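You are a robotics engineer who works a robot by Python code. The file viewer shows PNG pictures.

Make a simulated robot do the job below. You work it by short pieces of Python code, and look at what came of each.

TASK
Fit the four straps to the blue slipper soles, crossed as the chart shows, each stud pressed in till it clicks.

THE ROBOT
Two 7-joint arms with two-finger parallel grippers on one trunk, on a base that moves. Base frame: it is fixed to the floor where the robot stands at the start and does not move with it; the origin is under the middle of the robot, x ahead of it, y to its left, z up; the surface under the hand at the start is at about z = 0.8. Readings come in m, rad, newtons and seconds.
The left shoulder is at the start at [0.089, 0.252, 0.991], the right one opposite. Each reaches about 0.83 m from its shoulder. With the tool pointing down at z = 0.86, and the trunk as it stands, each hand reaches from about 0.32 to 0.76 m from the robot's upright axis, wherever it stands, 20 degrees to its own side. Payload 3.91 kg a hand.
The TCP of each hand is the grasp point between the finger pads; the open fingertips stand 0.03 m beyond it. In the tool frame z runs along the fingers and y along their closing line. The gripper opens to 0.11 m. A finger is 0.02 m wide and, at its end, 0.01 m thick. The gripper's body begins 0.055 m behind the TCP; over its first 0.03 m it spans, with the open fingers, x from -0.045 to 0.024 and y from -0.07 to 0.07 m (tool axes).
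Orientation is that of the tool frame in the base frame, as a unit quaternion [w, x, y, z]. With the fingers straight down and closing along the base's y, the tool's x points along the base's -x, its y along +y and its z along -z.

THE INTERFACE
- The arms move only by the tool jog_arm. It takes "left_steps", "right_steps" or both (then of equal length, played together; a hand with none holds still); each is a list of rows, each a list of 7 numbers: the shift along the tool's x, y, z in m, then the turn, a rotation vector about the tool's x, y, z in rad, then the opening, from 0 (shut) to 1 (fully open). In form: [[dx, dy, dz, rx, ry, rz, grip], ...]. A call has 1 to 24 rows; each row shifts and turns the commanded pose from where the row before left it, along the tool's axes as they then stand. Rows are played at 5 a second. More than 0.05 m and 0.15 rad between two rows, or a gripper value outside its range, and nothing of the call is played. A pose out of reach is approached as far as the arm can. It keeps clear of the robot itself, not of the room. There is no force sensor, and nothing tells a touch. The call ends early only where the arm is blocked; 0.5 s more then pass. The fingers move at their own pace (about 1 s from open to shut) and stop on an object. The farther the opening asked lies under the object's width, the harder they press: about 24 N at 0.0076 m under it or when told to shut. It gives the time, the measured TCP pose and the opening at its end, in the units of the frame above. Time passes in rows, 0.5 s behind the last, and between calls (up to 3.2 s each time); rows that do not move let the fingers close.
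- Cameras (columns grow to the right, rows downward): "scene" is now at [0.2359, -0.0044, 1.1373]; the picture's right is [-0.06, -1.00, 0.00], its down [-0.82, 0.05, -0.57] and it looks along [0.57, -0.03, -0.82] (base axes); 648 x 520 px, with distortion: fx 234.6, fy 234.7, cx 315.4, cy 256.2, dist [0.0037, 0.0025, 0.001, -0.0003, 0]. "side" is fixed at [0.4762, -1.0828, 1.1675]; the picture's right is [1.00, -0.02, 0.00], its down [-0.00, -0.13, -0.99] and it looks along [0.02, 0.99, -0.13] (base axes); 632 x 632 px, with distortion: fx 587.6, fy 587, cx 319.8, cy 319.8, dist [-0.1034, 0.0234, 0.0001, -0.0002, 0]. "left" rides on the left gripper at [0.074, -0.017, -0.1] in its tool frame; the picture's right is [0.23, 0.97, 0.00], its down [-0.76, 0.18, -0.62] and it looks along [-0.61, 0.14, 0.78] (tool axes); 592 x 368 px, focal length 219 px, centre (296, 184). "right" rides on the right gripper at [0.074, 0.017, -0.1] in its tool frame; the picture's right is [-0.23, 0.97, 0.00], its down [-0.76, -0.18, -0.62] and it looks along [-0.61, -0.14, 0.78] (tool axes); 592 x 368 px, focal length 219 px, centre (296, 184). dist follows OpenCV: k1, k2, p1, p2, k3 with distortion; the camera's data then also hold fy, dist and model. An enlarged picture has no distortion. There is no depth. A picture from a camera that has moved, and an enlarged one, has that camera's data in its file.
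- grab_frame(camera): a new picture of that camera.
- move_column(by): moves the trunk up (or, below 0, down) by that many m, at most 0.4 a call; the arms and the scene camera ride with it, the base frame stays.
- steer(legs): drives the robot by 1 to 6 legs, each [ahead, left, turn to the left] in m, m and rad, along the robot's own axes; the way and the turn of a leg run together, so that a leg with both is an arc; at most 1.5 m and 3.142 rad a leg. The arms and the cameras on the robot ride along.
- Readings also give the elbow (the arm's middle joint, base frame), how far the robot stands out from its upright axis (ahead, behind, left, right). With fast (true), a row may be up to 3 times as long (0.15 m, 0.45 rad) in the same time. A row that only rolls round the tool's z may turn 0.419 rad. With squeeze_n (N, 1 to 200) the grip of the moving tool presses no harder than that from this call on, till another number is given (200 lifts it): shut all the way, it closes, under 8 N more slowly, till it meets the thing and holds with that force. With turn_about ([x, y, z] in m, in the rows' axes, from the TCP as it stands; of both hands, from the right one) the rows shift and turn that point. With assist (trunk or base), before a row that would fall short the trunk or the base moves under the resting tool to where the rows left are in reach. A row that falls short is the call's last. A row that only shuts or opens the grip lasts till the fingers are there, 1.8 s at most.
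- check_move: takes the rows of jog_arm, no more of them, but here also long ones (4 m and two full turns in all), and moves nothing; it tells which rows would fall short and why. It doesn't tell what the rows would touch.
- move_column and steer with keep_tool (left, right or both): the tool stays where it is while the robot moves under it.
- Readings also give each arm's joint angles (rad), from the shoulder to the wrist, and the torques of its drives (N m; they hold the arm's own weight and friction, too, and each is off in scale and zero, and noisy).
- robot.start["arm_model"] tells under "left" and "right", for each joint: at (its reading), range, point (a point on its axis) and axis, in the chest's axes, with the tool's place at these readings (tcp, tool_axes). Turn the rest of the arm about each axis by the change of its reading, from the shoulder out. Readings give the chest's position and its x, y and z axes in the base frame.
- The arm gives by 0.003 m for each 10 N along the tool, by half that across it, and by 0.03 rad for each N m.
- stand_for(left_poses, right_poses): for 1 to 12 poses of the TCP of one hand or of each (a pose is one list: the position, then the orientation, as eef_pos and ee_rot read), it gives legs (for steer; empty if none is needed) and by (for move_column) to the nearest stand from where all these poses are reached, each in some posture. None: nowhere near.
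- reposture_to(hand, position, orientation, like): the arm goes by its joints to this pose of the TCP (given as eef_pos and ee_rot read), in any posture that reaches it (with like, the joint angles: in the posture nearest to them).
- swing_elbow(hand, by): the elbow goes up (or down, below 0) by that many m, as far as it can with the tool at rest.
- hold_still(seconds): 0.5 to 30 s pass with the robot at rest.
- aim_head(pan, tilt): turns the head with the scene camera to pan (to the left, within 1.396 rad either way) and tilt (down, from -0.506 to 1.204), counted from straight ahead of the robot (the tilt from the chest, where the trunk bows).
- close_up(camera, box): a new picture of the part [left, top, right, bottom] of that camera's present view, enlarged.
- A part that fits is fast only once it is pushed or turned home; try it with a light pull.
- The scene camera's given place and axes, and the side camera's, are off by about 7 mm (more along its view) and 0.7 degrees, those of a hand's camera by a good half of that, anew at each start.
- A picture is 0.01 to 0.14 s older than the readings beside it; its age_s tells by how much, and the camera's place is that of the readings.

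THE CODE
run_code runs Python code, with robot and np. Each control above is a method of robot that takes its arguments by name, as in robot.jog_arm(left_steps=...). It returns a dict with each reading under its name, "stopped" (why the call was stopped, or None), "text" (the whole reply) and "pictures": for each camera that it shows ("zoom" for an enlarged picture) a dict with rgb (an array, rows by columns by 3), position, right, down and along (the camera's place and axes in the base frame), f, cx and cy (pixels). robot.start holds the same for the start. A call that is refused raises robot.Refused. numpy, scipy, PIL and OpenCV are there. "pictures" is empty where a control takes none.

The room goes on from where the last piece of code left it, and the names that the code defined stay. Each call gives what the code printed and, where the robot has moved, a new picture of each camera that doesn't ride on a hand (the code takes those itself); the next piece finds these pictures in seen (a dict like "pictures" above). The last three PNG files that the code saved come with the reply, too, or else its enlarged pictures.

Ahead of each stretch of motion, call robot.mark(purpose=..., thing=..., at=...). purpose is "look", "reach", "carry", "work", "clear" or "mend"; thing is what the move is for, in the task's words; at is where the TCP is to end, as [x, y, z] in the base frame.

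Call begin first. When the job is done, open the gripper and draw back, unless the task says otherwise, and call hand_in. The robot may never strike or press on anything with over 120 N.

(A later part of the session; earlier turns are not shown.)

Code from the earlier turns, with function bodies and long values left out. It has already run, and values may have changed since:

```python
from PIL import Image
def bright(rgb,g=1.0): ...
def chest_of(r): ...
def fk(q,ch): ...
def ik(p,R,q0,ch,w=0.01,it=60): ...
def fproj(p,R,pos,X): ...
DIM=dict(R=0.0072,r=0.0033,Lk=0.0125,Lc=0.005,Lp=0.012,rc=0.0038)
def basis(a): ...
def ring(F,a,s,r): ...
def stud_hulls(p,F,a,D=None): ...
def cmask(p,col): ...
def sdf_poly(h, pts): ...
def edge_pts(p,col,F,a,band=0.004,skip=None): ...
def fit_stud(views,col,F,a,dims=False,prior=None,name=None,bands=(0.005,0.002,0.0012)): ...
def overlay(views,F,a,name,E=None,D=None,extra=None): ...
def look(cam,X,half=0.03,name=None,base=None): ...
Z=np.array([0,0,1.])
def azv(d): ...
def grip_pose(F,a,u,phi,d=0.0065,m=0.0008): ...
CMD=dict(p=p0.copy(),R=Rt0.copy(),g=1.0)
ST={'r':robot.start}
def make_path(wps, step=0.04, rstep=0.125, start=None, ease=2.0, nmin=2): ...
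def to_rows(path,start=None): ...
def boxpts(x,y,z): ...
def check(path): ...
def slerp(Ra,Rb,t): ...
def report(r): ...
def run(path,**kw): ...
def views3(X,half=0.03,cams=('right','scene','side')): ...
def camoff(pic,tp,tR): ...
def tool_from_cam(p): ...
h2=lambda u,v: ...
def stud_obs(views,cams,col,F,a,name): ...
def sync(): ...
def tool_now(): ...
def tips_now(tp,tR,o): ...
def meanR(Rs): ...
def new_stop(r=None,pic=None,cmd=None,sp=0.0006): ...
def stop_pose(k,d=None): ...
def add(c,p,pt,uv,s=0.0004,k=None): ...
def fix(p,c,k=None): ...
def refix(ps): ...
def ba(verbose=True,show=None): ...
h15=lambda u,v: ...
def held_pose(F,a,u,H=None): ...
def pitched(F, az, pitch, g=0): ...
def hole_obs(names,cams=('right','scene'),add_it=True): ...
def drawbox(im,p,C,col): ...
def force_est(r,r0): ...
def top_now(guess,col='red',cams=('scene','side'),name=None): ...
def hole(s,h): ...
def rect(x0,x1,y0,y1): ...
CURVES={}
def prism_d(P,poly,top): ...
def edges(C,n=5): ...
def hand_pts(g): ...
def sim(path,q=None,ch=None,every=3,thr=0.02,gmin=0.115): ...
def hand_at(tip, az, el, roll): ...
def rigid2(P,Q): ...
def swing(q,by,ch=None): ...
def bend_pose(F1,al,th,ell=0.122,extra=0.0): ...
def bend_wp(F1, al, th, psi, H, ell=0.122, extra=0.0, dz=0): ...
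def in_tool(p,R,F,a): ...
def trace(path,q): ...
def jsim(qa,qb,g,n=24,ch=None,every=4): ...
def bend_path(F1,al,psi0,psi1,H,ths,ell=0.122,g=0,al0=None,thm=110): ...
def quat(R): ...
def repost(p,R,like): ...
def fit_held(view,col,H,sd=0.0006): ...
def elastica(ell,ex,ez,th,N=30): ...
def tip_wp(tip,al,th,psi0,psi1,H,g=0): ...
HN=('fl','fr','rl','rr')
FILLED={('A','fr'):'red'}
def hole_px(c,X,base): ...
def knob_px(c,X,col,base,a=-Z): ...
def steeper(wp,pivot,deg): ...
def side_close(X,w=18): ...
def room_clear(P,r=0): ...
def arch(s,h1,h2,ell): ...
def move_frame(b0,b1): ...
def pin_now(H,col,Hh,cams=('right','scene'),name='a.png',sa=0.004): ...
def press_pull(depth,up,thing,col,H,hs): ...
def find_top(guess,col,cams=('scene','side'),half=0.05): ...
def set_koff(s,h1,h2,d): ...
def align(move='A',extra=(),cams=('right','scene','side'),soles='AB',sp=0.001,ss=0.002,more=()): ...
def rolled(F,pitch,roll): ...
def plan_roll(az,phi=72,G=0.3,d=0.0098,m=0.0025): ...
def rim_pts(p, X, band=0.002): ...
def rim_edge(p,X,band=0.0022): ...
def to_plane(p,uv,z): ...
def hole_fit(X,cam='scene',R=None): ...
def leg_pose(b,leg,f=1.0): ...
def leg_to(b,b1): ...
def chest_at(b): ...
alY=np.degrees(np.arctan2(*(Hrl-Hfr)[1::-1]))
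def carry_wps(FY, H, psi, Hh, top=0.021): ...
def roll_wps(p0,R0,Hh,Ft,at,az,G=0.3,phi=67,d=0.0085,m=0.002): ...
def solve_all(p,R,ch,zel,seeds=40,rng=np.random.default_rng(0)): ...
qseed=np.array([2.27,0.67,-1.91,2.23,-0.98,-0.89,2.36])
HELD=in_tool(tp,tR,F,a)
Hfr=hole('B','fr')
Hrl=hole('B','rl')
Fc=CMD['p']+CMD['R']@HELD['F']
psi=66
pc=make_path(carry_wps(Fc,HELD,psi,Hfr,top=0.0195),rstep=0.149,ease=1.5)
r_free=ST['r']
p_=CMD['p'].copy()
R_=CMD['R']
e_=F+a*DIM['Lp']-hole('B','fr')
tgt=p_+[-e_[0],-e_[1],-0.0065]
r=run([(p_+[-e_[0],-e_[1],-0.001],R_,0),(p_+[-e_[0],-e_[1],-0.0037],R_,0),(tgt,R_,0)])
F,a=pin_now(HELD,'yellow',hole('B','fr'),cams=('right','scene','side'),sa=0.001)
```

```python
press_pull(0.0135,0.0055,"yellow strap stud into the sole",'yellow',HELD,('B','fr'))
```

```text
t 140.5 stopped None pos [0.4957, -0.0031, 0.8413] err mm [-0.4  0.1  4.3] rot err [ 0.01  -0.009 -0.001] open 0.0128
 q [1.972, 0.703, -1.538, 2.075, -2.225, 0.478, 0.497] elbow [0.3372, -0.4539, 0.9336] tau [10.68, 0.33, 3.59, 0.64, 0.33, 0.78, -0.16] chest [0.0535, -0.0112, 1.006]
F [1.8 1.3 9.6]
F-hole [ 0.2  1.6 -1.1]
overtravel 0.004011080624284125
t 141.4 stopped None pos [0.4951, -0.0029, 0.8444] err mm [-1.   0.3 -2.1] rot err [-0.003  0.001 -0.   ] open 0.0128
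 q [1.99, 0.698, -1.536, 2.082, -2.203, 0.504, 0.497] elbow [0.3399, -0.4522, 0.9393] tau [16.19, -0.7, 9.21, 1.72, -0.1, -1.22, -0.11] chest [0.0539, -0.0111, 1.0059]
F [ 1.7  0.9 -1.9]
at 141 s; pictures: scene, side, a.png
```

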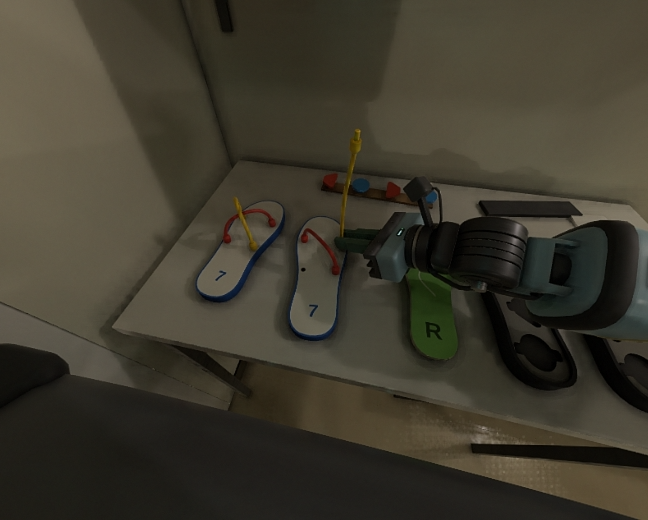

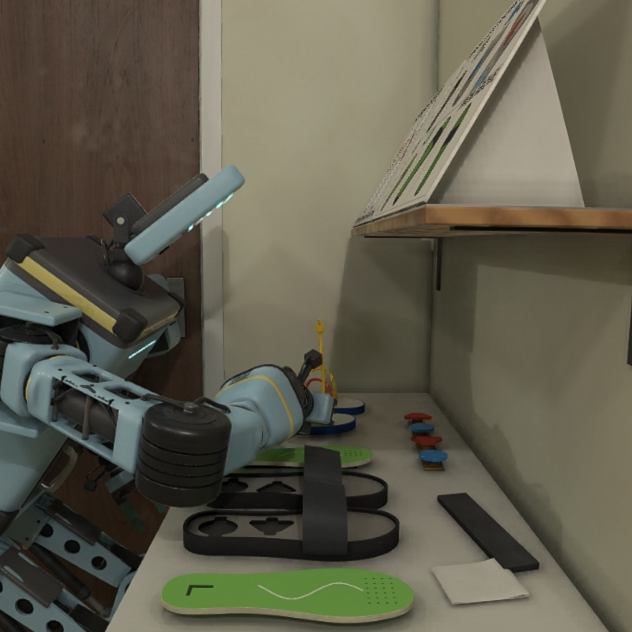

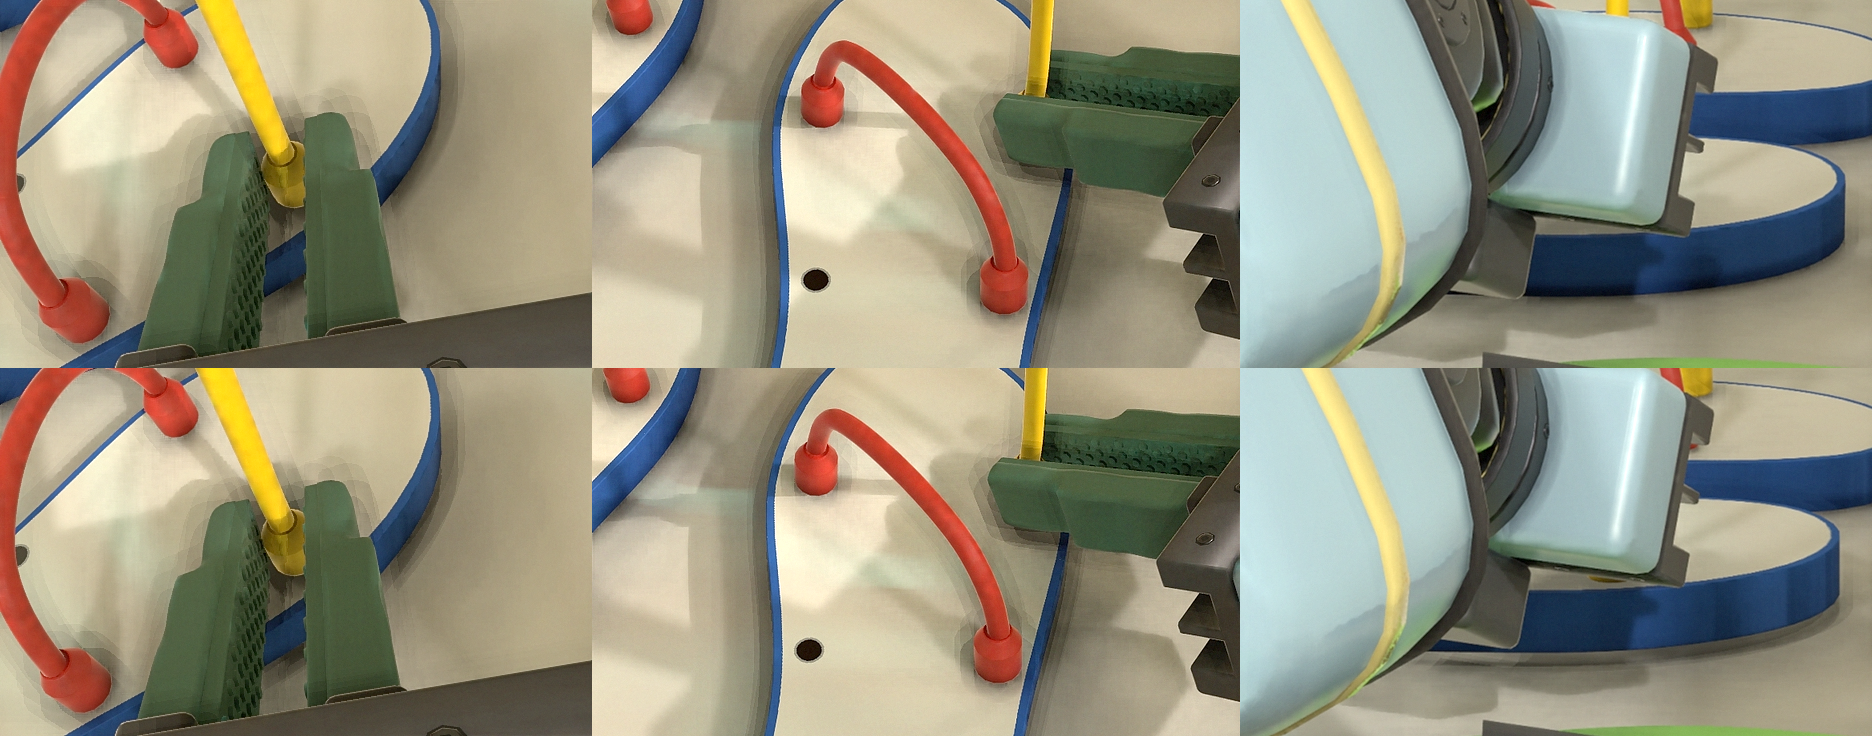

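```python
FILLED[('B','fr')]='yellow'
Hfr=hole('B','fr'); Ft,at=top_now(Hfr+[0,-0.004,0.198],'yellow',name='a.png'); print(np.round(Ft-Hfr,4))
p0=CMD['p']+[0,0,-0.0035]; R0=CMD['R']; ch1=chest_of(ST['r'])
FtY=Hfr+[0,0,0.195]
CURVES['stalk']=(np.array([Hfr+[0,0,z] for z in np.linspace(0.0,0.207,22)]),0.005)
pbk=make_path([(p0-0.028*R0[:,2],R0,0.3),hand_at(Hfr-azv(psi)*0.034+[0,0,0.085],psi+2,22,15)+(0.3,)],start=(p0,R0,0.3),rstep=0.149,ease=1.2); print(len(pbk))
qa=sim(pbk,every=2)
for ps0,zel in ((50,0.97),(54,0.96)):
    pg,Rg=grip_pose(FtY,Z,-azv(ps0),65,0.0078,0.0018); tipg=pg+0.03*Rg[:,2]; pp,Rp=hand_at(tipg-azv(ps0)*0.030+[0,0,-0.005],ps0,-23,179.9)
    qb,e=ik(pp,Rp,qseed,ch1); qb=swing(qb,zel-fk(qb,ch1)[2][3][2],ch1); print(np.round(qb,2)); jsim(qa,qb,0.3)
    q2=sim([(pg,Rg,0.3)],qb,every=1,thr=0.03)
    cs=CURVES.pop('stalk'); Hq=in_tool(pg,Rg,FtY,Z)
    bw,tw=bend_path(Hfr,alY,ps0,55,Hq,[20,45,70,95,120,145,165],ell=0.163)
    bw.append(tip_wp(Hrl+[0,0,0.007],alY,183,ps0,55,Hq))
    pb=make_path(bw,rstep=0.149,start=(pg,Rg,0),ease=1.5); pe_,Re_=held_pose(Hrl,-Z,-azv(55),Hq)
    sim(pb+[(pe_,Re_,0)],q2,every=4); CURVES['stalk']=cs
```

```text
top [0.4969 0.0173 1.0144] [-0.058 -0.025  0.998]
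[-0.0094 -0.0024  0.1969]
4
0 [ 0.49  -0.017  0.848] [ 2.    0.75 -1.54  2.12 -2.18  0.49  0.48] el [ 0.33 -0.47  0.94] wr [ 0.42 -0.17  0.93] 
2 [ 0.482 -0.037  0.904] [ 2.08  0.84 -1.49  2.17 -1.96  0.46  0.55] el [ 0.31 -0.49  0.97] wr [ 0.42 -0.2   0.98] 
3 [ 0.482 -0.037  0.914] [ 2.09  0.84 -1.47  2.17 -1.92  0.46  0.58] el [ 0.31 -0.49  0.97] wr [ 0.42 -0.2   0.98] 
{('finger', 'soleB'): (0.008, 0), ('finger', 'stalk'): (0.014, 0), ('body', 'insole'): (0.018, 0), ('wrist', 'band'): (0.033, 0), ('fore', 'band'): (0.025, 0)}
[ 2.14  0.71 -1.81  2.29 -0.9  -0.92  2.16]
0 [ 0.482 -0.037  0.914] z [ 0.35  0.86 -0.37] el [ 0.31 -0.49  0.97] wr [ 0.42 -0.2   0.98]
4 [ 0.449 -0.009  0.931] z [ 0.22  0.95 -0.21] el [ 0.32 -0.49  0.97] wr [ 0.41 -0.19  0.97]
8 [0.428 0.006 0.954] z [ 0.15  0.99 -0.02] el [ 0.32 -0.48  0.97] wr [ 0.4  -0.18  0.96]
12 [0.422 0.012 0.976] z [0.17 0.97 0.16] el [ 0.33 -0.47  0.97] wr [ 0.39 -0.17  0.95]
16 [0.43  0.008 0.991] z [0.26 0.92 0.3 ] el [ 0.33 -0.47  0.97] wr [ 0.38 -0.17  0.93]
20 [ 0.448 -0.003  0.995] z [0.41 0.83 0.38] el [ 0.34 -0.46  0.97] wr [ 0.37 -0.16  0.92]
24 [ 0.472 -0.022  0.985] z [0.59 0.71 0.39] el [ 0.34 -0.46  0.97] wr [ 0.36 -0.16  0.91]
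{('finger', 'stalk'): (0.017, 21), ('fore', 'sandal'): (0.033, 24)}
0 [0.491 0.002 0.989] [ 2.13  0.62 -1.78  2.19 -0.93 -0.93  2.2 ] el [ 0.36 -0.43  0.97] wr [ 0.38 -0.13  0.91] 
{('finger', 'stalk'): (0.012, 0), ('fore', 'sandal'): (0.035, 0)}
0 [0.488 0.004 0.989] [ 2.13  0.62 -1.79  2.19 -0.95 -0.92  2.17] el [ 0.36 -0.43  0.97] wr [ 0.38 -0.13  0.91] 
4 [0.455 0.028 0.979] [ 2.27  0.6  -1.93  2.18 -1.15 -0.79  1.86] el [ 0.36 -0.43  1.  ] wr [ 0.39 -0.13  0.91] 
8 [0.427 0.049 0.955] [ 2.43  0.55 -2.07  2.19 -1.19 -0.66  1.46] el [ 0.36 -0.41  1.05] wr [ 0.38 -0.13  0.92] 
12 [0.408 0.062 0.921] [ 2.65  0.41 -2.26  2.23 -1.01 -0.62  0.93] el [ 0.36 -0.37  1.11] wr [ 0.37 -0.12  0.93] 
16 [0.402 0.067 0.884] [ 2.9   0.12 -2.46  2.28 -0.71 -0.75  0.43] el [ 0.34 -0.29  1.19] wr [ 0.35 -0.11  0.94] 
20 [0.408 0.063 0.856] [ 2.95 -0.02 -2.45  2.32 -0.27 -0.85 -0.31] el [ 0.33 -0.24  1.2 ] wr [ 0.32 -0.09  0.93] 
23 [0.42  0.054 0.841] [ 2.86  0.02 -2.44  2.31 -0.19 -0.88 -0.58] el [ 0.35 -0.25  1.18] wr [ 0.32 -0.09  0.92] 
{('finger', 'table'): (0.019, 23), ('finger', 'redB'): (0.01, 23), ('fore', 'sandal'): (0.034, 0), ('fore', 'band'): (0.039, 2), ('body', 'soleB'): (0.008, 23), ('finger', 'soleB'): (0.001, 23)}
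[ 2.1   0.75 -1.75  2.26 -0.99 -0.8   2.25]
0 [ 0.482 -0.037  0.914] z [ 0.35  0.86 -0.37] el [ 0.31 -0.49  0.97] wr [ 0.42 -0.2   0.98]
4 [ 0.454 -0.013  0.929] z [ 0.23  0.95 -0.23] el [ 0.32 -0.49  0.97] wr [ 0.41 -0.19  0.97]
8 [0.436 0.001 0.949] z [ 0.17  0.98 -0.06] el [ 0.32 -0.48  0.97] wr [ 0.4  -0.19  0.96]
12 [0.431 0.006 0.968] z [0.18 0.98 0.12] el [ 0.32 -0.48  0.97] wr [ 0.4  -0.18  0.95]
16 [0.437 0.003 0.983] z [0.26 0.93 0.26] el [ 0.33 -0.48  0.96] wr [ 0.39 -0.17  0.93]
20 [ 0.453 -0.008  0.99 ] z [0.38 0.85 0.36] el [ 0.33 -0.47  0.96] wr [ 0.38 -0.17  0.92]
24 [ 0.475 -0.024  0.985] z [0.54 0.74 0.39] el [ 0.33 -0.47  0.96] wr [ 0.37 -0.17  0.91]
{('finger', 'stalk'): (0.017, 22), ('fore', 'sandal'): (0.032, 24)}
0 [0.492 0.001 0.989] [ 2.08  0.65 -1.73  2.16 -1.01 -0.81  2.28] el [ 0.35 -0.44  0.96] wr [ 0.39 -0.14  0.91] 
{('finger', 'stalk'): (0.012, 0), ('fore', 'sandal'): (0.031, 0), ('fore', 'band'): (0.032, 0)}
0 [0.49  0.003 0.989] [ 2.09  0.65 -1.74  2.16 -1.03 -0.8   2.25] el [ 0.35 -0.44  0.96] wr [ 0.39 -0.14  0.91] 
4 [0.455 0.028 0.98 ] [ 2.23  0.63 -1.87  2.17 -1.18 -0.68  1.91] el [ 0.36 -0.44  0.99] wr [ 0.39 -0.14  0.92] 
8 [0.427 0.049 0.956] [ 2.41  0.57 -2.02  2.19 -1.18 -0.57  1.46] el [ 0.36 -0.42  1.04] wr [ 0.39 -0.13  0.93] 
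12 [0.408 0.062 0.922] [ 2.65  0.42 -2.24  2.24 -0.96 -0.58  0.91] el [ 0.36 -0.38  1.12] wr [ 0.37 -0.12  0.94] 
16 [0.402 0.067 0.884] [ 2.91  0.12 -2.46  2.28 -0.68 -0.75  0.42] el [ 0.34 -0.28  1.19] wr [ 0.34 -0.1   0.94] 
20 [0.408 0.063 0.856] [ 2.95 -0.02 -2.45  2.32 -0.27 -0.85 -0.31] el [ 0.33 -0.24  1.2 ] wr [ 0.32 -0.08  0.93] 
23 [0.42  0.054 0.841] [ 2.87  0.02 -2.44  2.31 -0.2  -0.88 -0.57] el [ 0.35 -0.25  1.18] wr [ 0.32 -0.09  0.92] 
{('finger', 'table'): (0.019, 23), ('finger', 'redB'): (0.01, 23), ('fore', 'sandal'): (0.032, 0), ('fore', 'band'): (0.032, 1), ('body', 'soleB'): (0.008, 23), ('finger', 'soleB'): (0.001, 23)}
at 141 s; pictures: a.png
```

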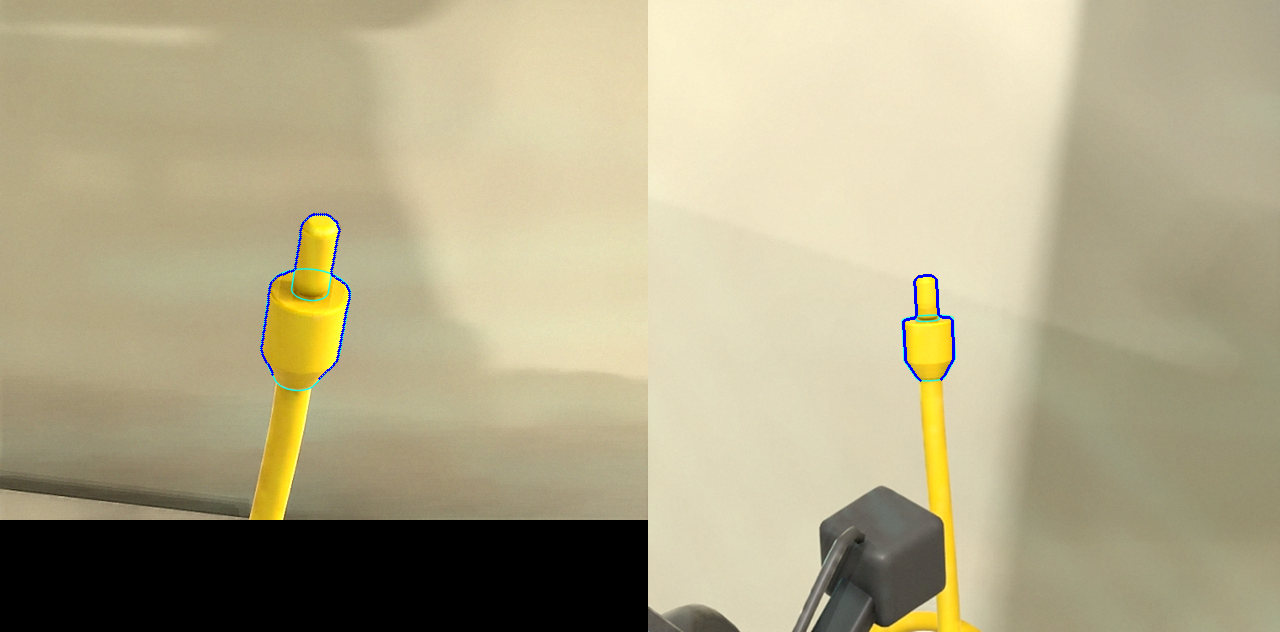

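```python
robot.mark(purpose="clear",thing="yellow strap",at=[float(x) for x in pbk[-1][0]])
r=run([(p0,R0,0),(p0,R0,0.3)]+pbk)
k=new_stop(); tp,tR=align('B',cams=('scene','side'))
Hfr=hole('B','fr'); Hrl=hole('B','rl'); Ft,at=top_now(Hfr+[-0.004,-0.002,0.194],'yellow',name='a.png'); print(np.round(Ft-Hfr,4))
Image.fromarray(bright(side_close(np.mean([hole('B',h) for h in HN],0)+[0.02,0,0.01],40)['rgb'])).save('b.png')
```

```text
t 143.3 stopped None pos [0.4801, -0.0355, 0.9142] err mm [-2.   1.6  0.5] rot err [-0.001 -0.001 -0.004] open 0.0327
 q [2.101, 0.841, -1.477, 2.183, -1.941, 0.464, 0.613] elbow [0.3151, -0.4899, 0.9703] tau [14.56, -0.44, 8.78, 0.31, -0.1, -0.93, -0.12] chest [0.0538, -0.0113, 1.0038]
used (sigmas) [('scene', 'Afl', [-0.0, -2.6]), ('scene', 'Afr', [-0.0, -1.5]), ('scene', 'Arl', [-0.3, -2.1]), ('scene', 'Arr', [0.1, -1.7]), ('scene', 'Bfl', [-0.0, -0.2]), ('scene', 'Bfr', [-0.2, -0.3]), ('scene', 'Brl', [0.4, -0.3]), ('scene', 'Brr', [0.1, 0.1]), ('side', 'Afl', [2.6, -1.3]), ('side', 'Afr', [1.6, -0.3]), ('side', 'Arr', [1.8, -0.5]), ('side', 'Bfl', [0.2, -0.7]), ('side', 'Bfr', [-0.4, -0.9]), ('side', 'Brr', [-0.5, 0.0])] []
stop corr [0. 0. 0. 0. 0. 0.] sole shift [-1.7  0.2 -0.3] {'B': ([-3.3, -0.1], -0.7)}
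top [0.4987 0.0142 1.0112] [-0.027 -0.036  0.999]
[-0.0058 -0.0055  0.1937]
at 143 s; pictures: scene, side, a.png, b.png
```

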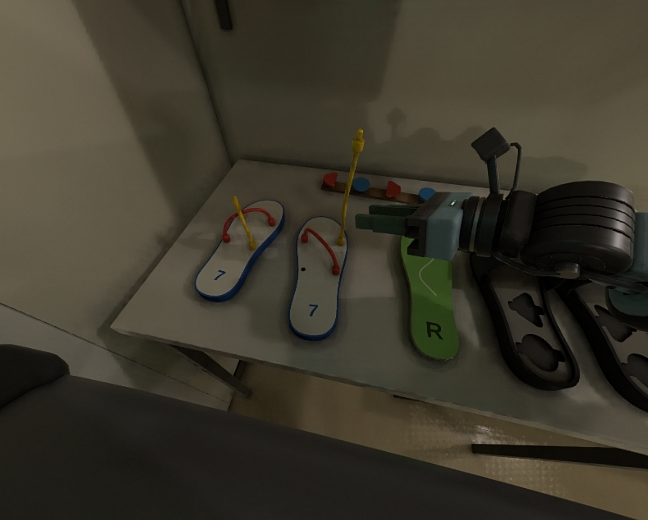

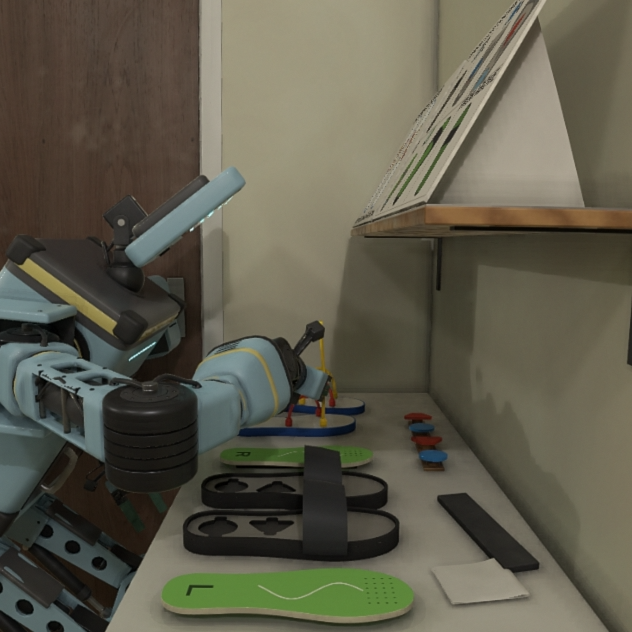

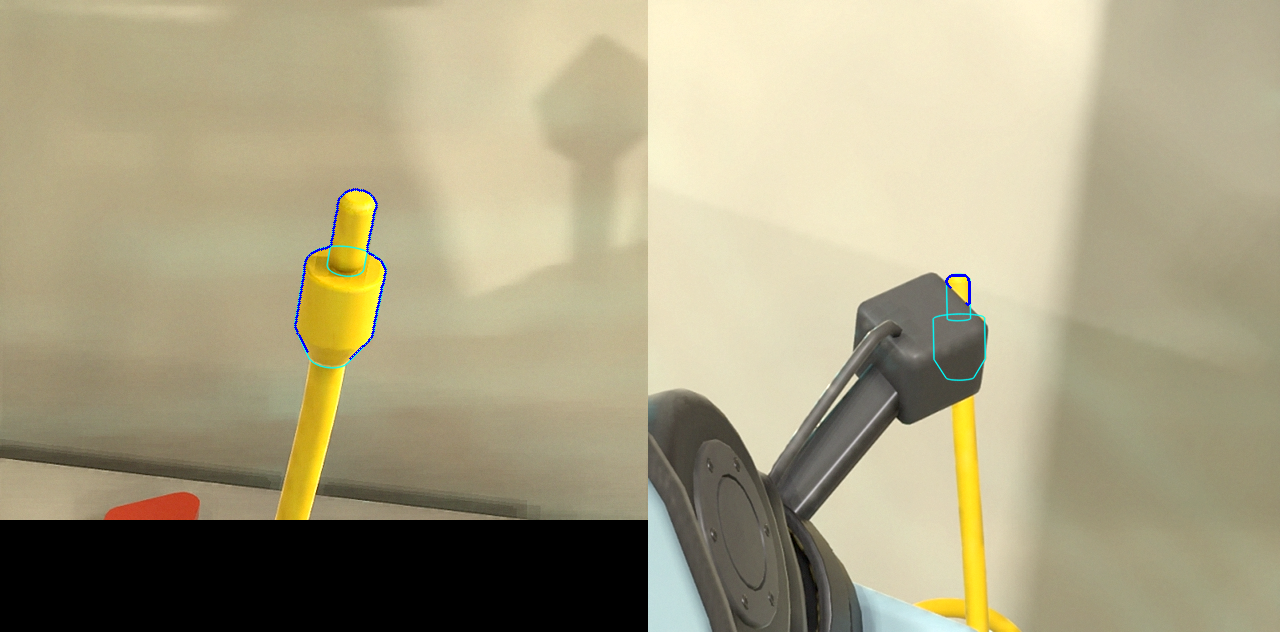

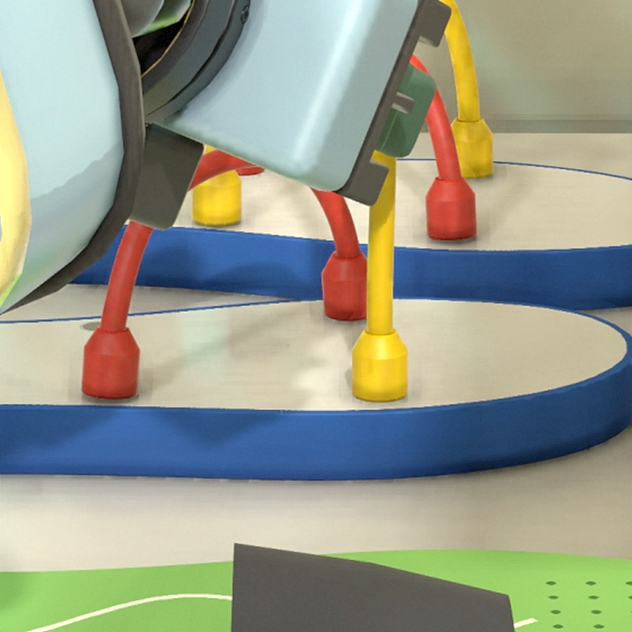

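```python
ps0=51; ch1=chest_of(ST['r']); qa=np.array(ST['r']['right_joint angles'])
CURVES['stalk']=(np.array([Hfr+(Ft-Hfr)*[f*f,f*f,f] for f in np.linspace(0,1.06,24)]),0.005)
pg,Rg=grip_pose(Ft,at,-azv(ps0),65.5,0.0080,0.0016); tipg=pg+0.03*Rg[:,2]; pp,Rp=hand_at(tipg-azv(ps0)*0.028+[0,0,-0.005],ps0,-24,179.9)
qb,e=ik(pp,Rp,qseed,ch1); qb=swing(qb,0.97-fk(qb,ch1)[2][3][2],ch1); print(np.round(qb,2),e); jsim(qa,qb,0.3,every=6)
sim([(pg,Rg,0.3)],qb,every=1,thr=0.03)
robot.mark(purpose="reach",thing="yellow strap's free stud",at=[float(x) for x in pp])
r=repost(pp,Rp,qb)
k=new_stop(cmd=CMD['p']); tp,tR=stop_pose(k)
Ft,at=top_now(Ft,'yellow',cams=('right','scene','side'),name='a.png'); print('tool-cmd',np.round((tp-CMD['p'])*1000,1))
```

```text
[ 2.15  0.72 -1.83  2.3  -0.95 -0.93  2.21] 1.6220105668141884e-05
0 [ 0.48  -0.036  0.914] z [ 0.35  0.86 -0.38] el [ 0.31 -0.49  0.97] wr [ 0.41 -0.2   0.99]
6 [ 0.434 -0.     0.94 ] z [ 0.17  0.98 -0.13] el [ 0.32 -0.48  0.97] wr [ 0.4  -0.19  0.96]
12 [0.418 0.01  0.973] z [0.16 0.98 0.15] el [ 0.33 -0.48  0.97] wr [ 0.39 -0.17  0.94]
18 [0.433 0.001 0.992] z [0.32 0.88 0.35] el [ 0.33 -0.47  0.97] wr [ 0.37 -0.17  0.92]
24 [ 0.467 -0.026  0.983] z [0.57 0.71 0.41] el [ 0.34 -0.46  0.97] wr [ 0.36 -0.16  0.91]
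{('finger', 'stalk'): (0.014, 21), ('fore', 'sandal'): (0.03, 24)}
0 [ 0.485 -0.003  0.987] [ 2.13  0.63 -1.8   2.2  -1.   -0.95  2.25] el [ 0.36 -0.44  0.96] wr [ 0.38 -0.13  0.9 ] 
{('finger', 'stalk'): (0.012, 0), ('wrist', 'insole'): (0.039, 0), ('fore', 'insole'): (0.035, 0), ('fore', 'sandal'): (0.027, 0), ('fore', 'band'): (0.039, 0)}
Traceback (most recent call last):
  File "code120", line 7, in <module>
    r=repost(pp,Rp,qb)
  File "code42", line 4, in repost
    r=robot.reposture_to(hand='right',position=[float(x) for x in p],orientation=quat(R),like=[float(x) for x in like]); ST['r']=r
Refused: it found no way there; nothing moved
at 143 s; pictures: scene, side
```

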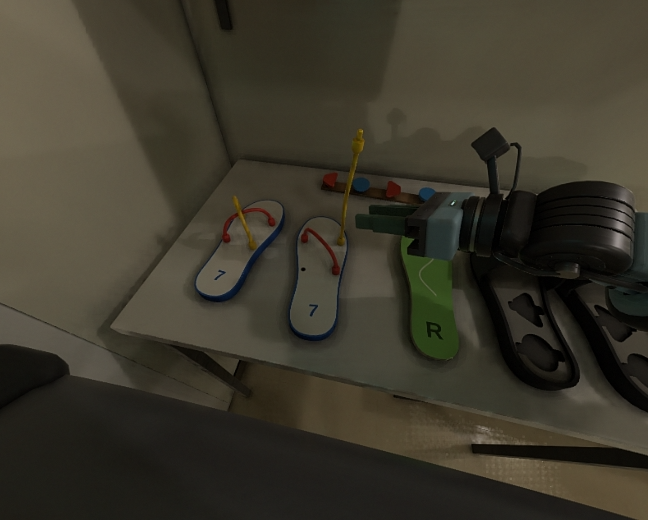

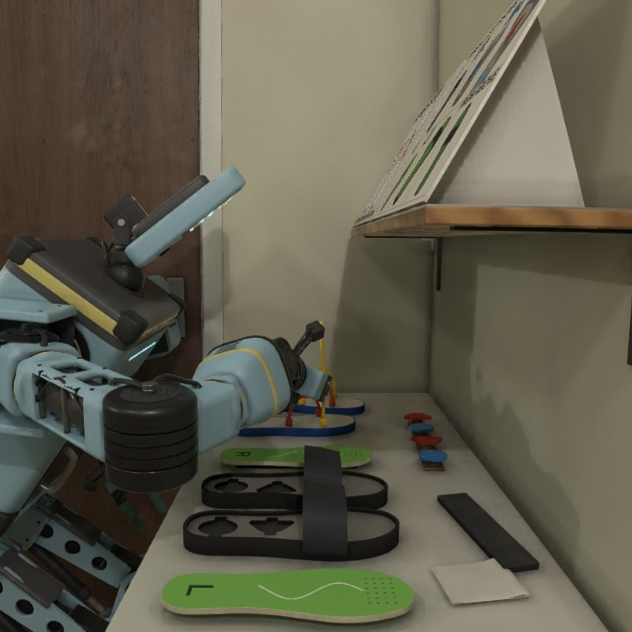

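```python
def elb(path,q,ch):
    out=[]; pp_,RR_=fk(q,ch)[:2]
    for p,R,g in path:
        for f in (0.5,1):
            q,e=ik(pp_+(p-pp_)*f,slerp(RR_,R,f),q,ch)
        pp_,RR_=p,R; out.append(np.r_[q,fk(q,ch)[2][3][2],e])
    return np.array(out)
line=[fk(qa+(qb-qa)*t,ch1)[:2]+(0.3,) for t in np.linspace(0,1,25)[1:]]
E=elb(line,qa,ch1); print(np.round(E[::4],2)); print(np.round(E[-1],2))
tip0=CMD['p']+0.03*CMD['R'][:,2]; tipp=pp+0.03*Rp[:,2]
def roll_path(x):
    w=[]
    for f,(az_,el_,ro_) in zip((0.33,0.66),x.reshape(2,3)):
        w.append(hand_at(tip0+(tipp-tip0)*f,az_,el_,ro_)+(0.3,))
    return make_path(w+[(pp,Rp,0.3)],rstep=0.149,ease=1.2)
import itertools,time
t0=time.time(); res_=[]
for a1,e1,r1,a2,e2,r2 in itertools.product((75,88),(0,14),(50,90),(65,80),(-15,0),(130,165)):
    pth=roll_path(np.array([a1,e1,r1,a2,e2,r2],float)); E=elb(pth,qa,ch1); res_.append((round(E[:,7].min(),3),len(pth),(a1,e1,r1,a2,e2,r2),np.round(E[-1,:7],2).tolist()))
    if time.time()-t0>40: break
for x in sorted(res_,reverse=True)[:12]: print(x)
```

```text
[[ 2.08  0.83 -1.46  2.19 -1.89  0.42  0.66  0.96  0.  ]
 [ 1.97  0.81 -1.39  2.21 -1.71  0.28  0.87  0.94  0.  ]
 [ 1.87  0.78 -1.33  2.23 -1.59  0.13  1.15  0.92  0.  ]
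 [ 1.59  0.69 -1.07  2.25 -1.81  0.15  1.7   0.85  0.  ]
 [ 1.25  0.49 -0.74  2.27 -2.01  0.3   2.15  0.76  0.  ]
 [ 1.01  0.23 -0.51  2.29 -2.2   0.47  2.52  0.7   0.  ]]
[ 0.87  0.02 -0.39  2.3  -2.33  0.59  2.75  0.68  0.  ]
(np.float64(0.879), 22, (88, 14, 90, 65, 0, 130), [1.74, 0.74, -1.39, 2.3, -0.87, -0.67, 1.93])
(np.float64(0.878), 23, (88, 14, 90, 65, 0, 165), [1.74, 0.74, -1.39, 2.3, -0.87, -0.67, 1.92])
(np.float64(0.867), 24, (75, 14, 90, 80, 0, 165), [1.69, 0.73, -1.33, 2.3, -0.85, -0.64, 1.88])
(np.float64(0.849), 22, (75, 14, 90, 65, -15, 165), [1.61, 0.71, -1.25, 2.3, -0.81, -0.59, 1.8])
(np.float64(0.831), 22, (75, 14, 90, 80, 0, 130), [1.53, 0.69, -1.16, 2.3, -0.76, -0.54, 1.71])
(np.float64(0.827), 24, (88, 14, 50, 65, 0, 165), [1.51, 0.68, -1.14, 2.3, -0.74, -0.53, 1.69])
(np.float64(0.824), 24, (75, 14, 50, 80, 0, 165), [1.51, 0.68, -1.13, 2.3, -0.74, -0.52, 1.67])
(np.float64(0.82), 23, (75, 0, 90, 65, 0, 165), [1.49, 0.67, -1.11, 2.3, -0.72, -0.51, 1.65])
(np.float64(0.809), 22, (75, 0, 90, 65, 0, 130), [1.44, 0.65, -1.06, 2.3, -0.67, -0.48, 1.58])
(np.float64(0.808), 22, (88, 14, 50, 65, 0, 130), [1.44, 0.65, -1.06, 2.3, -0.67, -0.48, 1.57])
(np.float64(0.8), 22, (75, 14, 50, 65, -15, 165), [1.4, 0.63, -1.02, 2.3, -0.63, -0.46, 1.51])
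(np.float64(0.797), 21, (75, 14, 50, 65, -15, 130), [1.39, 0.63, -1.01, 2.3, -0.61, -0.45, 1.49])
at 143 s; pictures: none, as the robot has not moved
```

```python
pq,Rq=hand_at(tipg-azv(54)*0.05+[0,0,-0.002],54,-12,179.9)
qb2,e=ik(pq,Rq,qseed,ch1); qb2=swing(qb2,1.01-fk(qb2,ch1)[2][3][2],ch1); print(np.round(qb2,2),e); jsim(qa,qb2,0.3,every=6)
rest=make_path([(pp,Rp,0.3),(pg,Rg,0.3)],start=(pq,Rq,0.3),rstep=0.149,step=0.03,ease=1.2); sim(rest,qb2,every=1,thr=0.03)
print(quat(Rq), np.linalg.norm(quat(Rq)))
print(robot.stand_for(right_poses=[[float(x) for x in pq]+list(quat(Rq))])['text'])
print(robot.stand_for(right_poses=[[float(x) for x in pp]+list(quat(Rp))])['text'])
print(robot.check_move(right_steps=to_rows([(pp,Rp,0.3)]))['text'])
```

```text
[ 2.32  0.87 -1.85  2.41 -0.65 -0.71  2.12] 7.140205561711495e-07
0 [ 0.48  -0.036  0.914] z [ 0.35  0.86 -0.38] el [ 0.31 -0.49  0.97] wr [ 0.41 -0.2   0.99]
6 [ 0.43  -0.011  0.943] z [ 0.17  0.97 -0.18] el [ 0.31 -0.49  0.98] wr [ 0.4  -0.2   0.98]
12 [ 0.411 -0.007  0.978] z [0.16 0.99 0.05] el [ 0.31 -0.49  0.99] wr [ 0.38 -0.19  0.97]
18 [ 0.424 -0.019  0.999] z [0.32 0.92 0.2 ] el [ 0.31 -0.5   1.  ] wr [ 0.36 -0.19  0.96]
24 [ 0.455 -0.047  0.992] z [0.57 0.79 0.21] el [ 0.31 -0.5   1.01] wr [ 0.35 -0.2   0.95]
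{('finger', 'stalk'): (0.022, 2)}
0 [ 0.456 -0.044  0.989] [ 2.26  0.84 -1.83  2.4  -0.73 -0.77  2.14] el [ 0.31 -0.49  1.  ] wr [ 0.35 -0.19  0.94] 
1 [ 0.463 -0.032  0.984] [ 2.14  0.76 -1.8   2.33 -0.91 -0.88  2.17] el [ 0.33 -0.47  0.97] wr [ 0.35 -0.17  0.91] 
2 [ 0.478 -0.011  0.985] [ 2.09  0.67 -1.77  2.23 -0.99 -0.92  2.21] el [ 0.35 -0.45  0.95] wr [ 0.37 -0.14  0.9 ] 
3 [ 0.485 -0.003  0.987] [ 2.09  0.64 -1.76  2.2  -1.   -0.92  2.22] el [ 0.35 -0.44  0.95] wr [ 0.38 -0.13  0.9 ] 
{('finger', 'stalk'): (0.012, 2), ('fore', 'band'): (0.039, 3), ('fore', 'sandal'): (0.023, 2), ('wrist', 'insole'): (0.038, 2), ('fore', 'insole'): (0.033, 2)}
[0.6927497490169339, -0.28619469796983643, 0.560479035687397, 0.352212479401078] 1.0
legs: []
by: 0.0
legs: []
by: 0.0
every row is in reach
at 143 s; pictures: scene, side
```

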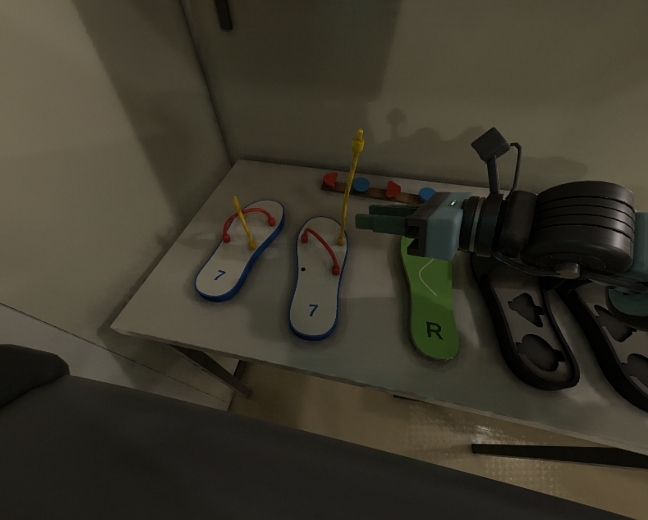

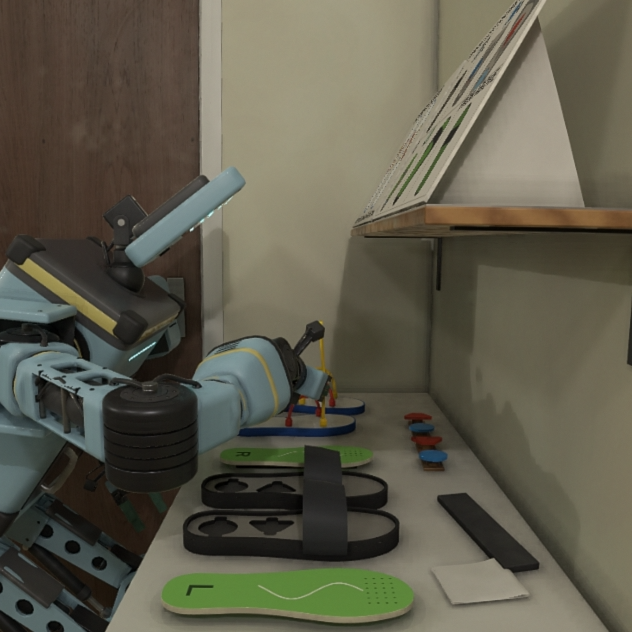

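```python
qb2=swing(qb2,1.03-fk(qb2,ch1)[2][3][2],ch1); jsim(qa,qb2,0.3,every=0)
robot.mark(purpose="reach",thing="yellow strap's free stud",at=[float(x) for x in pq])
try:
    r=repost(pq,Rq,qb2)
    k=new_stop(cmd=CMD['p']); tp,tR=stop_pose(k)
    Ft,at=top_now(Ft,'yellow',cams=('right','scene','side'),name='a.png'); print('tool-cmd',np.round((tp-CMD['p'])*1000,1))
except robot.Refused as e: print('refused',e)
```

```text
{('finger', 'stalk'): (0.022, 2)}
t 146.2 stopped None pos [0.455, -0.047, 0.9924] err mm [ 0.2 -0.4 -0. ] rot err [ 0.002  0.003 -0.   ] open 0.0327
 q [2.532, 0.805, -2.096, 2.409, -0.757, -0.827, 2.325] elbow [0.3102, -0.4838, 1.0599] tau [12.82, -1.46, 7.46, -0.59, -0.55, -0.67, -0.08] chest [0.054, -0.0112, 1.0059]
top [0.4989 0.0138 1.0114] [-0.056 -0.032  0.998]
tool-cmd [ 0.1 -0.2  0.2]
at 146 s; pictures: scene, side, a.png
```

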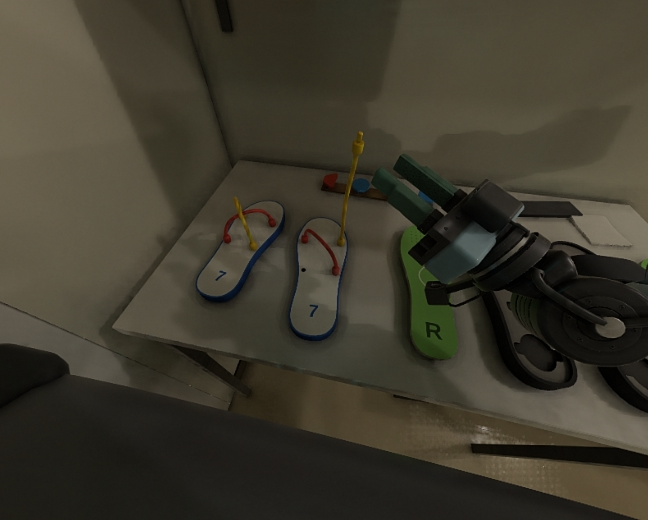

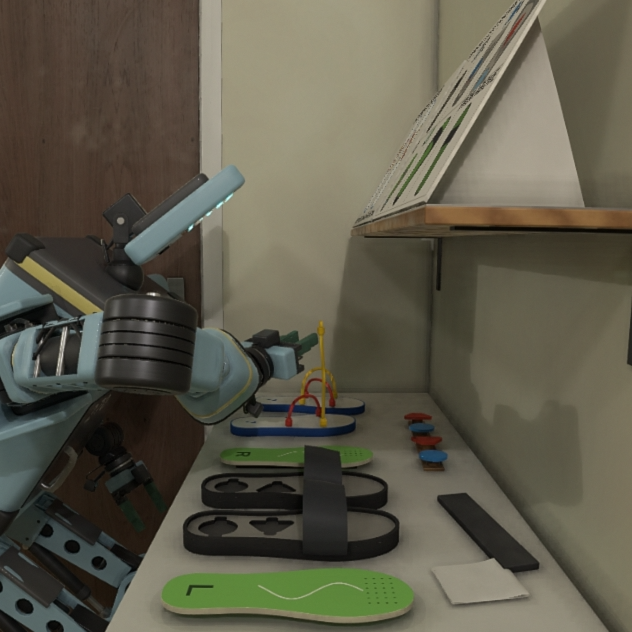

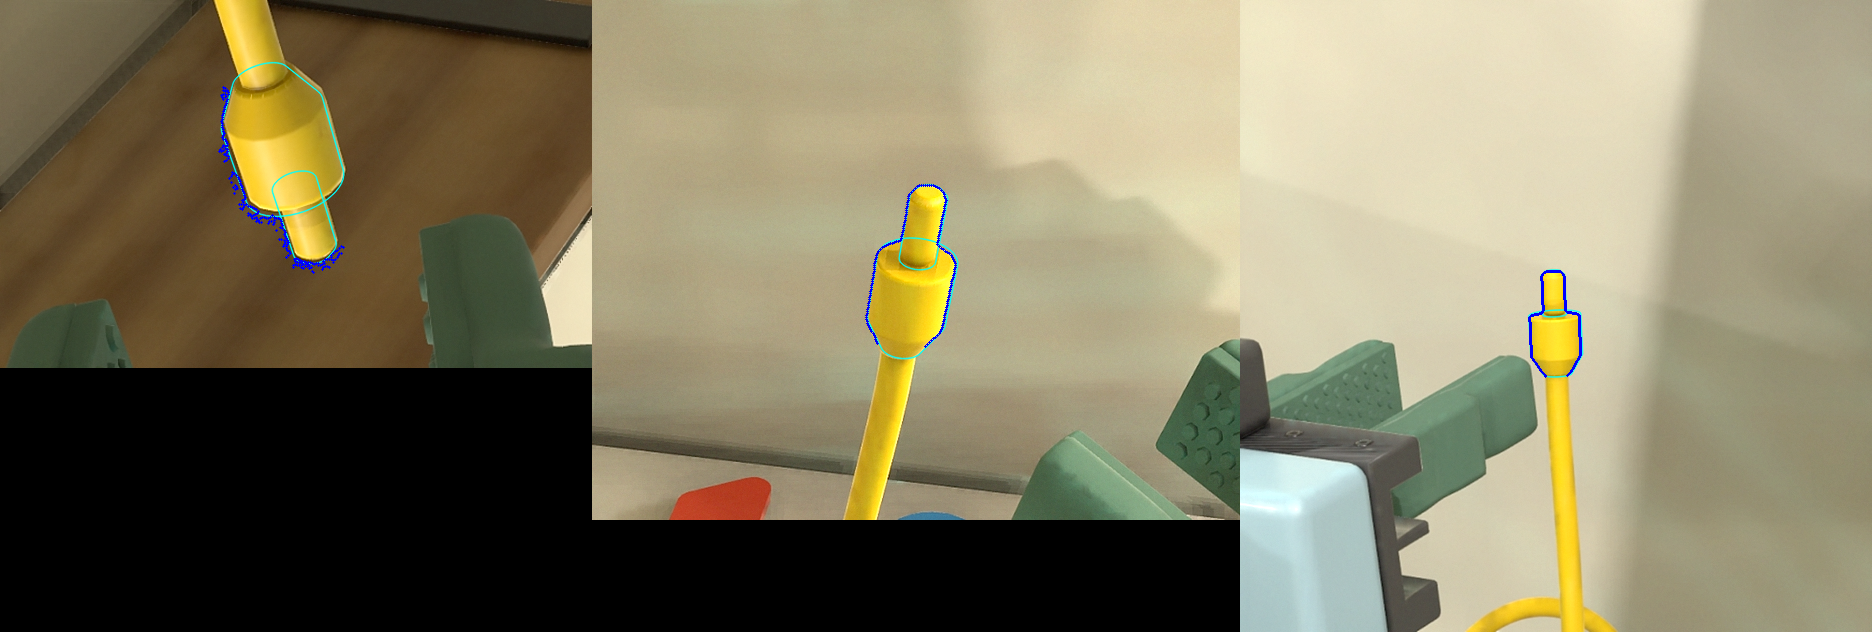

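```python
Ft,at=top_now(Ft,'yellow',cams=('scene','side'))
ps0=52
pg,Rg=grip_pose(Ft,at,-azv(ps0),65.5,0.0082,0.0014); tipg=pg+0.03*Rg[:,2]; pp,Rp=hand_at(tipg-azv(ps0)*0.022+[0,0,-0.004],ps0,-24,179.9)
pth=make_path([(pp,slerp(CMD['R'],Rg,0.8),0.3),(pg,Rg,0.3)],rstep=0.11,step=0.02,ease=1.3); print(len(pth)); q2=sim(pth,every=2,thr=0.03)
cs=CURVES.pop('stalk'); Hq=in_tool(pg,Rg,Ft,at); alY=np.degrees(np.arctan2(*(Hrl-Hfr)[1::-1]))
for ps1 in (55,50):
    bw,tw=bend_path(Hfr,alY,ps0,ps1,Hq,[20,45,70,95,120,145,165],ell=0.163)
    bw.append(tip_wp(Hrl+[0,0,0.007],alY,183,ps0,ps1,Hq))
    pb=make_path(bw,rstep=0.149,start=(pg,Rg,0),ease=1.5); pe_,Re_=held_pose(Hrl,-Z,-azv(ps1),Hq)
    sim(pb+[(pe_,Re_,0)],q2,every=4); check(pth[-2:]+pb[1::2]+[pb[-1],(pe_,Re_,0)])
CURVES['stalk']=cs
```

```text
top [0.4988 0.014  1.0112] [-0.046 -0.032  0.998]
5
0 [ 0.456 -0.044  0.991] [ 2.5   0.78 -2.09  2.4  -0.8  -0.87  2.32] el [ 0.32 -0.48  1.05] wr [ 0.35 -0.19  0.94] 
2 [ 0.471 -0.022  0.985] [ 2.34  0.66 -2.04  2.27 -0.99 -1.03  2.36] el [ 0.35 -0.45  1.02] wr [ 0.37 -0.16  0.91] 
4 [ 0.486 -0.004  0.987] [ 2.3   0.59 -2.    2.18 -1.03 -1.07  2.38] el [ 0.36 -0.42  1.01] wr [ 0.38 -0.14  0.9 ] 
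{('finger', 'stalk'): (0.012, 4), ('fore', 'band'): (0.037, 4), ('fore', 'sandal'): (0.031, 3), ('wrist', 'insole'): (0.037, 4)}
0 [ 0.483 -0.     0.987] [ 2.32  0.58 -2.02  2.18 -1.03 -1.06  2.35] el [ 0.36 -0.42  1.02] wr [ 0.38 -0.14  0.9 ] 
4 [0.453 0.03  0.98 ] [ 2.48  0.52 -2.15  2.19 -1.1  -0.94  1.97] el [ 0.36 -0.41  1.06] wr [ 0.38 -0.14  0.92] 
8 [0.425 0.051 0.955] [ 2.64  0.42 -2.28  2.21 -1.13 -0.85  1.55] el [ 0.36 -0.38  1.11] wr [ 0.38 -0.13  0.93] 
12 [0.407 0.064 0.921] [ 2.81  0.26 -2.42  2.25 -0.98 -0.81  1.06] el [ 0.35 -0.33  1.16] wr [ 0.36 -0.12  0.94] 
16 [0.401 0.069 0.883] [ 2.95  0.04 -2.51  2.29 -0.7  -0.84  0.5 ] el [ 0.33 -0.26  1.2 ] wr [ 0.34 -0.1   0.94] 
20 [0.407 0.064 0.855] [ 2.95 -0.04 -2.46  2.32 -0.28 -0.87 -0.29] el [ 0.33 -0.23  1.2 ] wr [ 0.32 -0.08  0.93] 
23 [0.42  0.055 0.84 ] [ 2.87  0.01 -2.45  2.31 -0.21 -0.9  -0.56] el [ 0.35 -0.25  1.18] wr [ 0.32 -0.09  0.92] 
{('finger', 'table'): (0.019, 23), ('finger', 'redB'): (0.011, 23), ('wrist', 'insole'): (0.039, 0), ('fore', 'sandal'): (0.034, 0), ('fore', 'band'): (0.038, 0), ('body', 'soleB'): (0.006, 23), ('finger', 'soleB'): (0.001, 23)}
every row is in reach
0 [ 0.483 -0.     0.987] [ 2.32  0.58 -2.02  2.18 -1.03 -1.06  2.35] el [ 0.36 -0.42  1.02] wr [ 0.38 -0.14  0.9 ] 
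4 [0.453 0.03  0.98 ] [ 2.49  0.53 -2.15  2.18 -1.12 -0.91  1.99] el [ 0.36 -0.41  1.06] wr [ 0.39 -0.14  0.92] 
8 [0.425 0.05  0.956] [ 2.66  0.43 -2.28  2.21 -1.13 -0.81  1.58] el [ 0.36 -0.38  1.11] wr [ 0.38 -0.13  0.93] 
12 [0.407 0.064 0.922] [ 2.86  0.24 -2.43  2.26 -0.94 -0.78  1.08] el [ 0.34 -0.32  1.18] wr [ 0.36 -0.12  0.95] 
16 [0.4   0.07  0.884] [ 2.91  0.11 -2.42  2.31 -0.53 -0.75  0.33] el [ 0.34 -0.28  1.2 ] wr [ 0.33 -0.1   0.95] 
20 [0.406 0.065 0.855] [ 2.9  -0.01 -2.38  2.34 -0.09 -0.91 -0.44] el [ 0.34 -0.24  1.19] wr [ 0.3  -0.07  0.93] 
23 [0.418 0.056 0.84 ] [ 2.85 -0.   -2.4   2.32 -0.06 -0.98 -0.63] el [ 0.35 -0.24  1.18] wr [ 0.31 -0.08  0.92] 
{('finger', 'table'): (0.019, 23), ('finger', 'redB'): (0.014, 23), ('wrist', 'insole'): (0.039, 0), ('wrist', 'soleB'): (0.039, 23), ('fore', 'sandal'): (0.034, 0), ('fore', 'band'): (0.037, 0), ('body', 'soleB'): (0.006, 23), ('finger', 'soleB'): (0.001, 23)}
every row is in reach
at 146 s; pictures: scene, side, 1177_zoom.png, 1179_zoom.png
```

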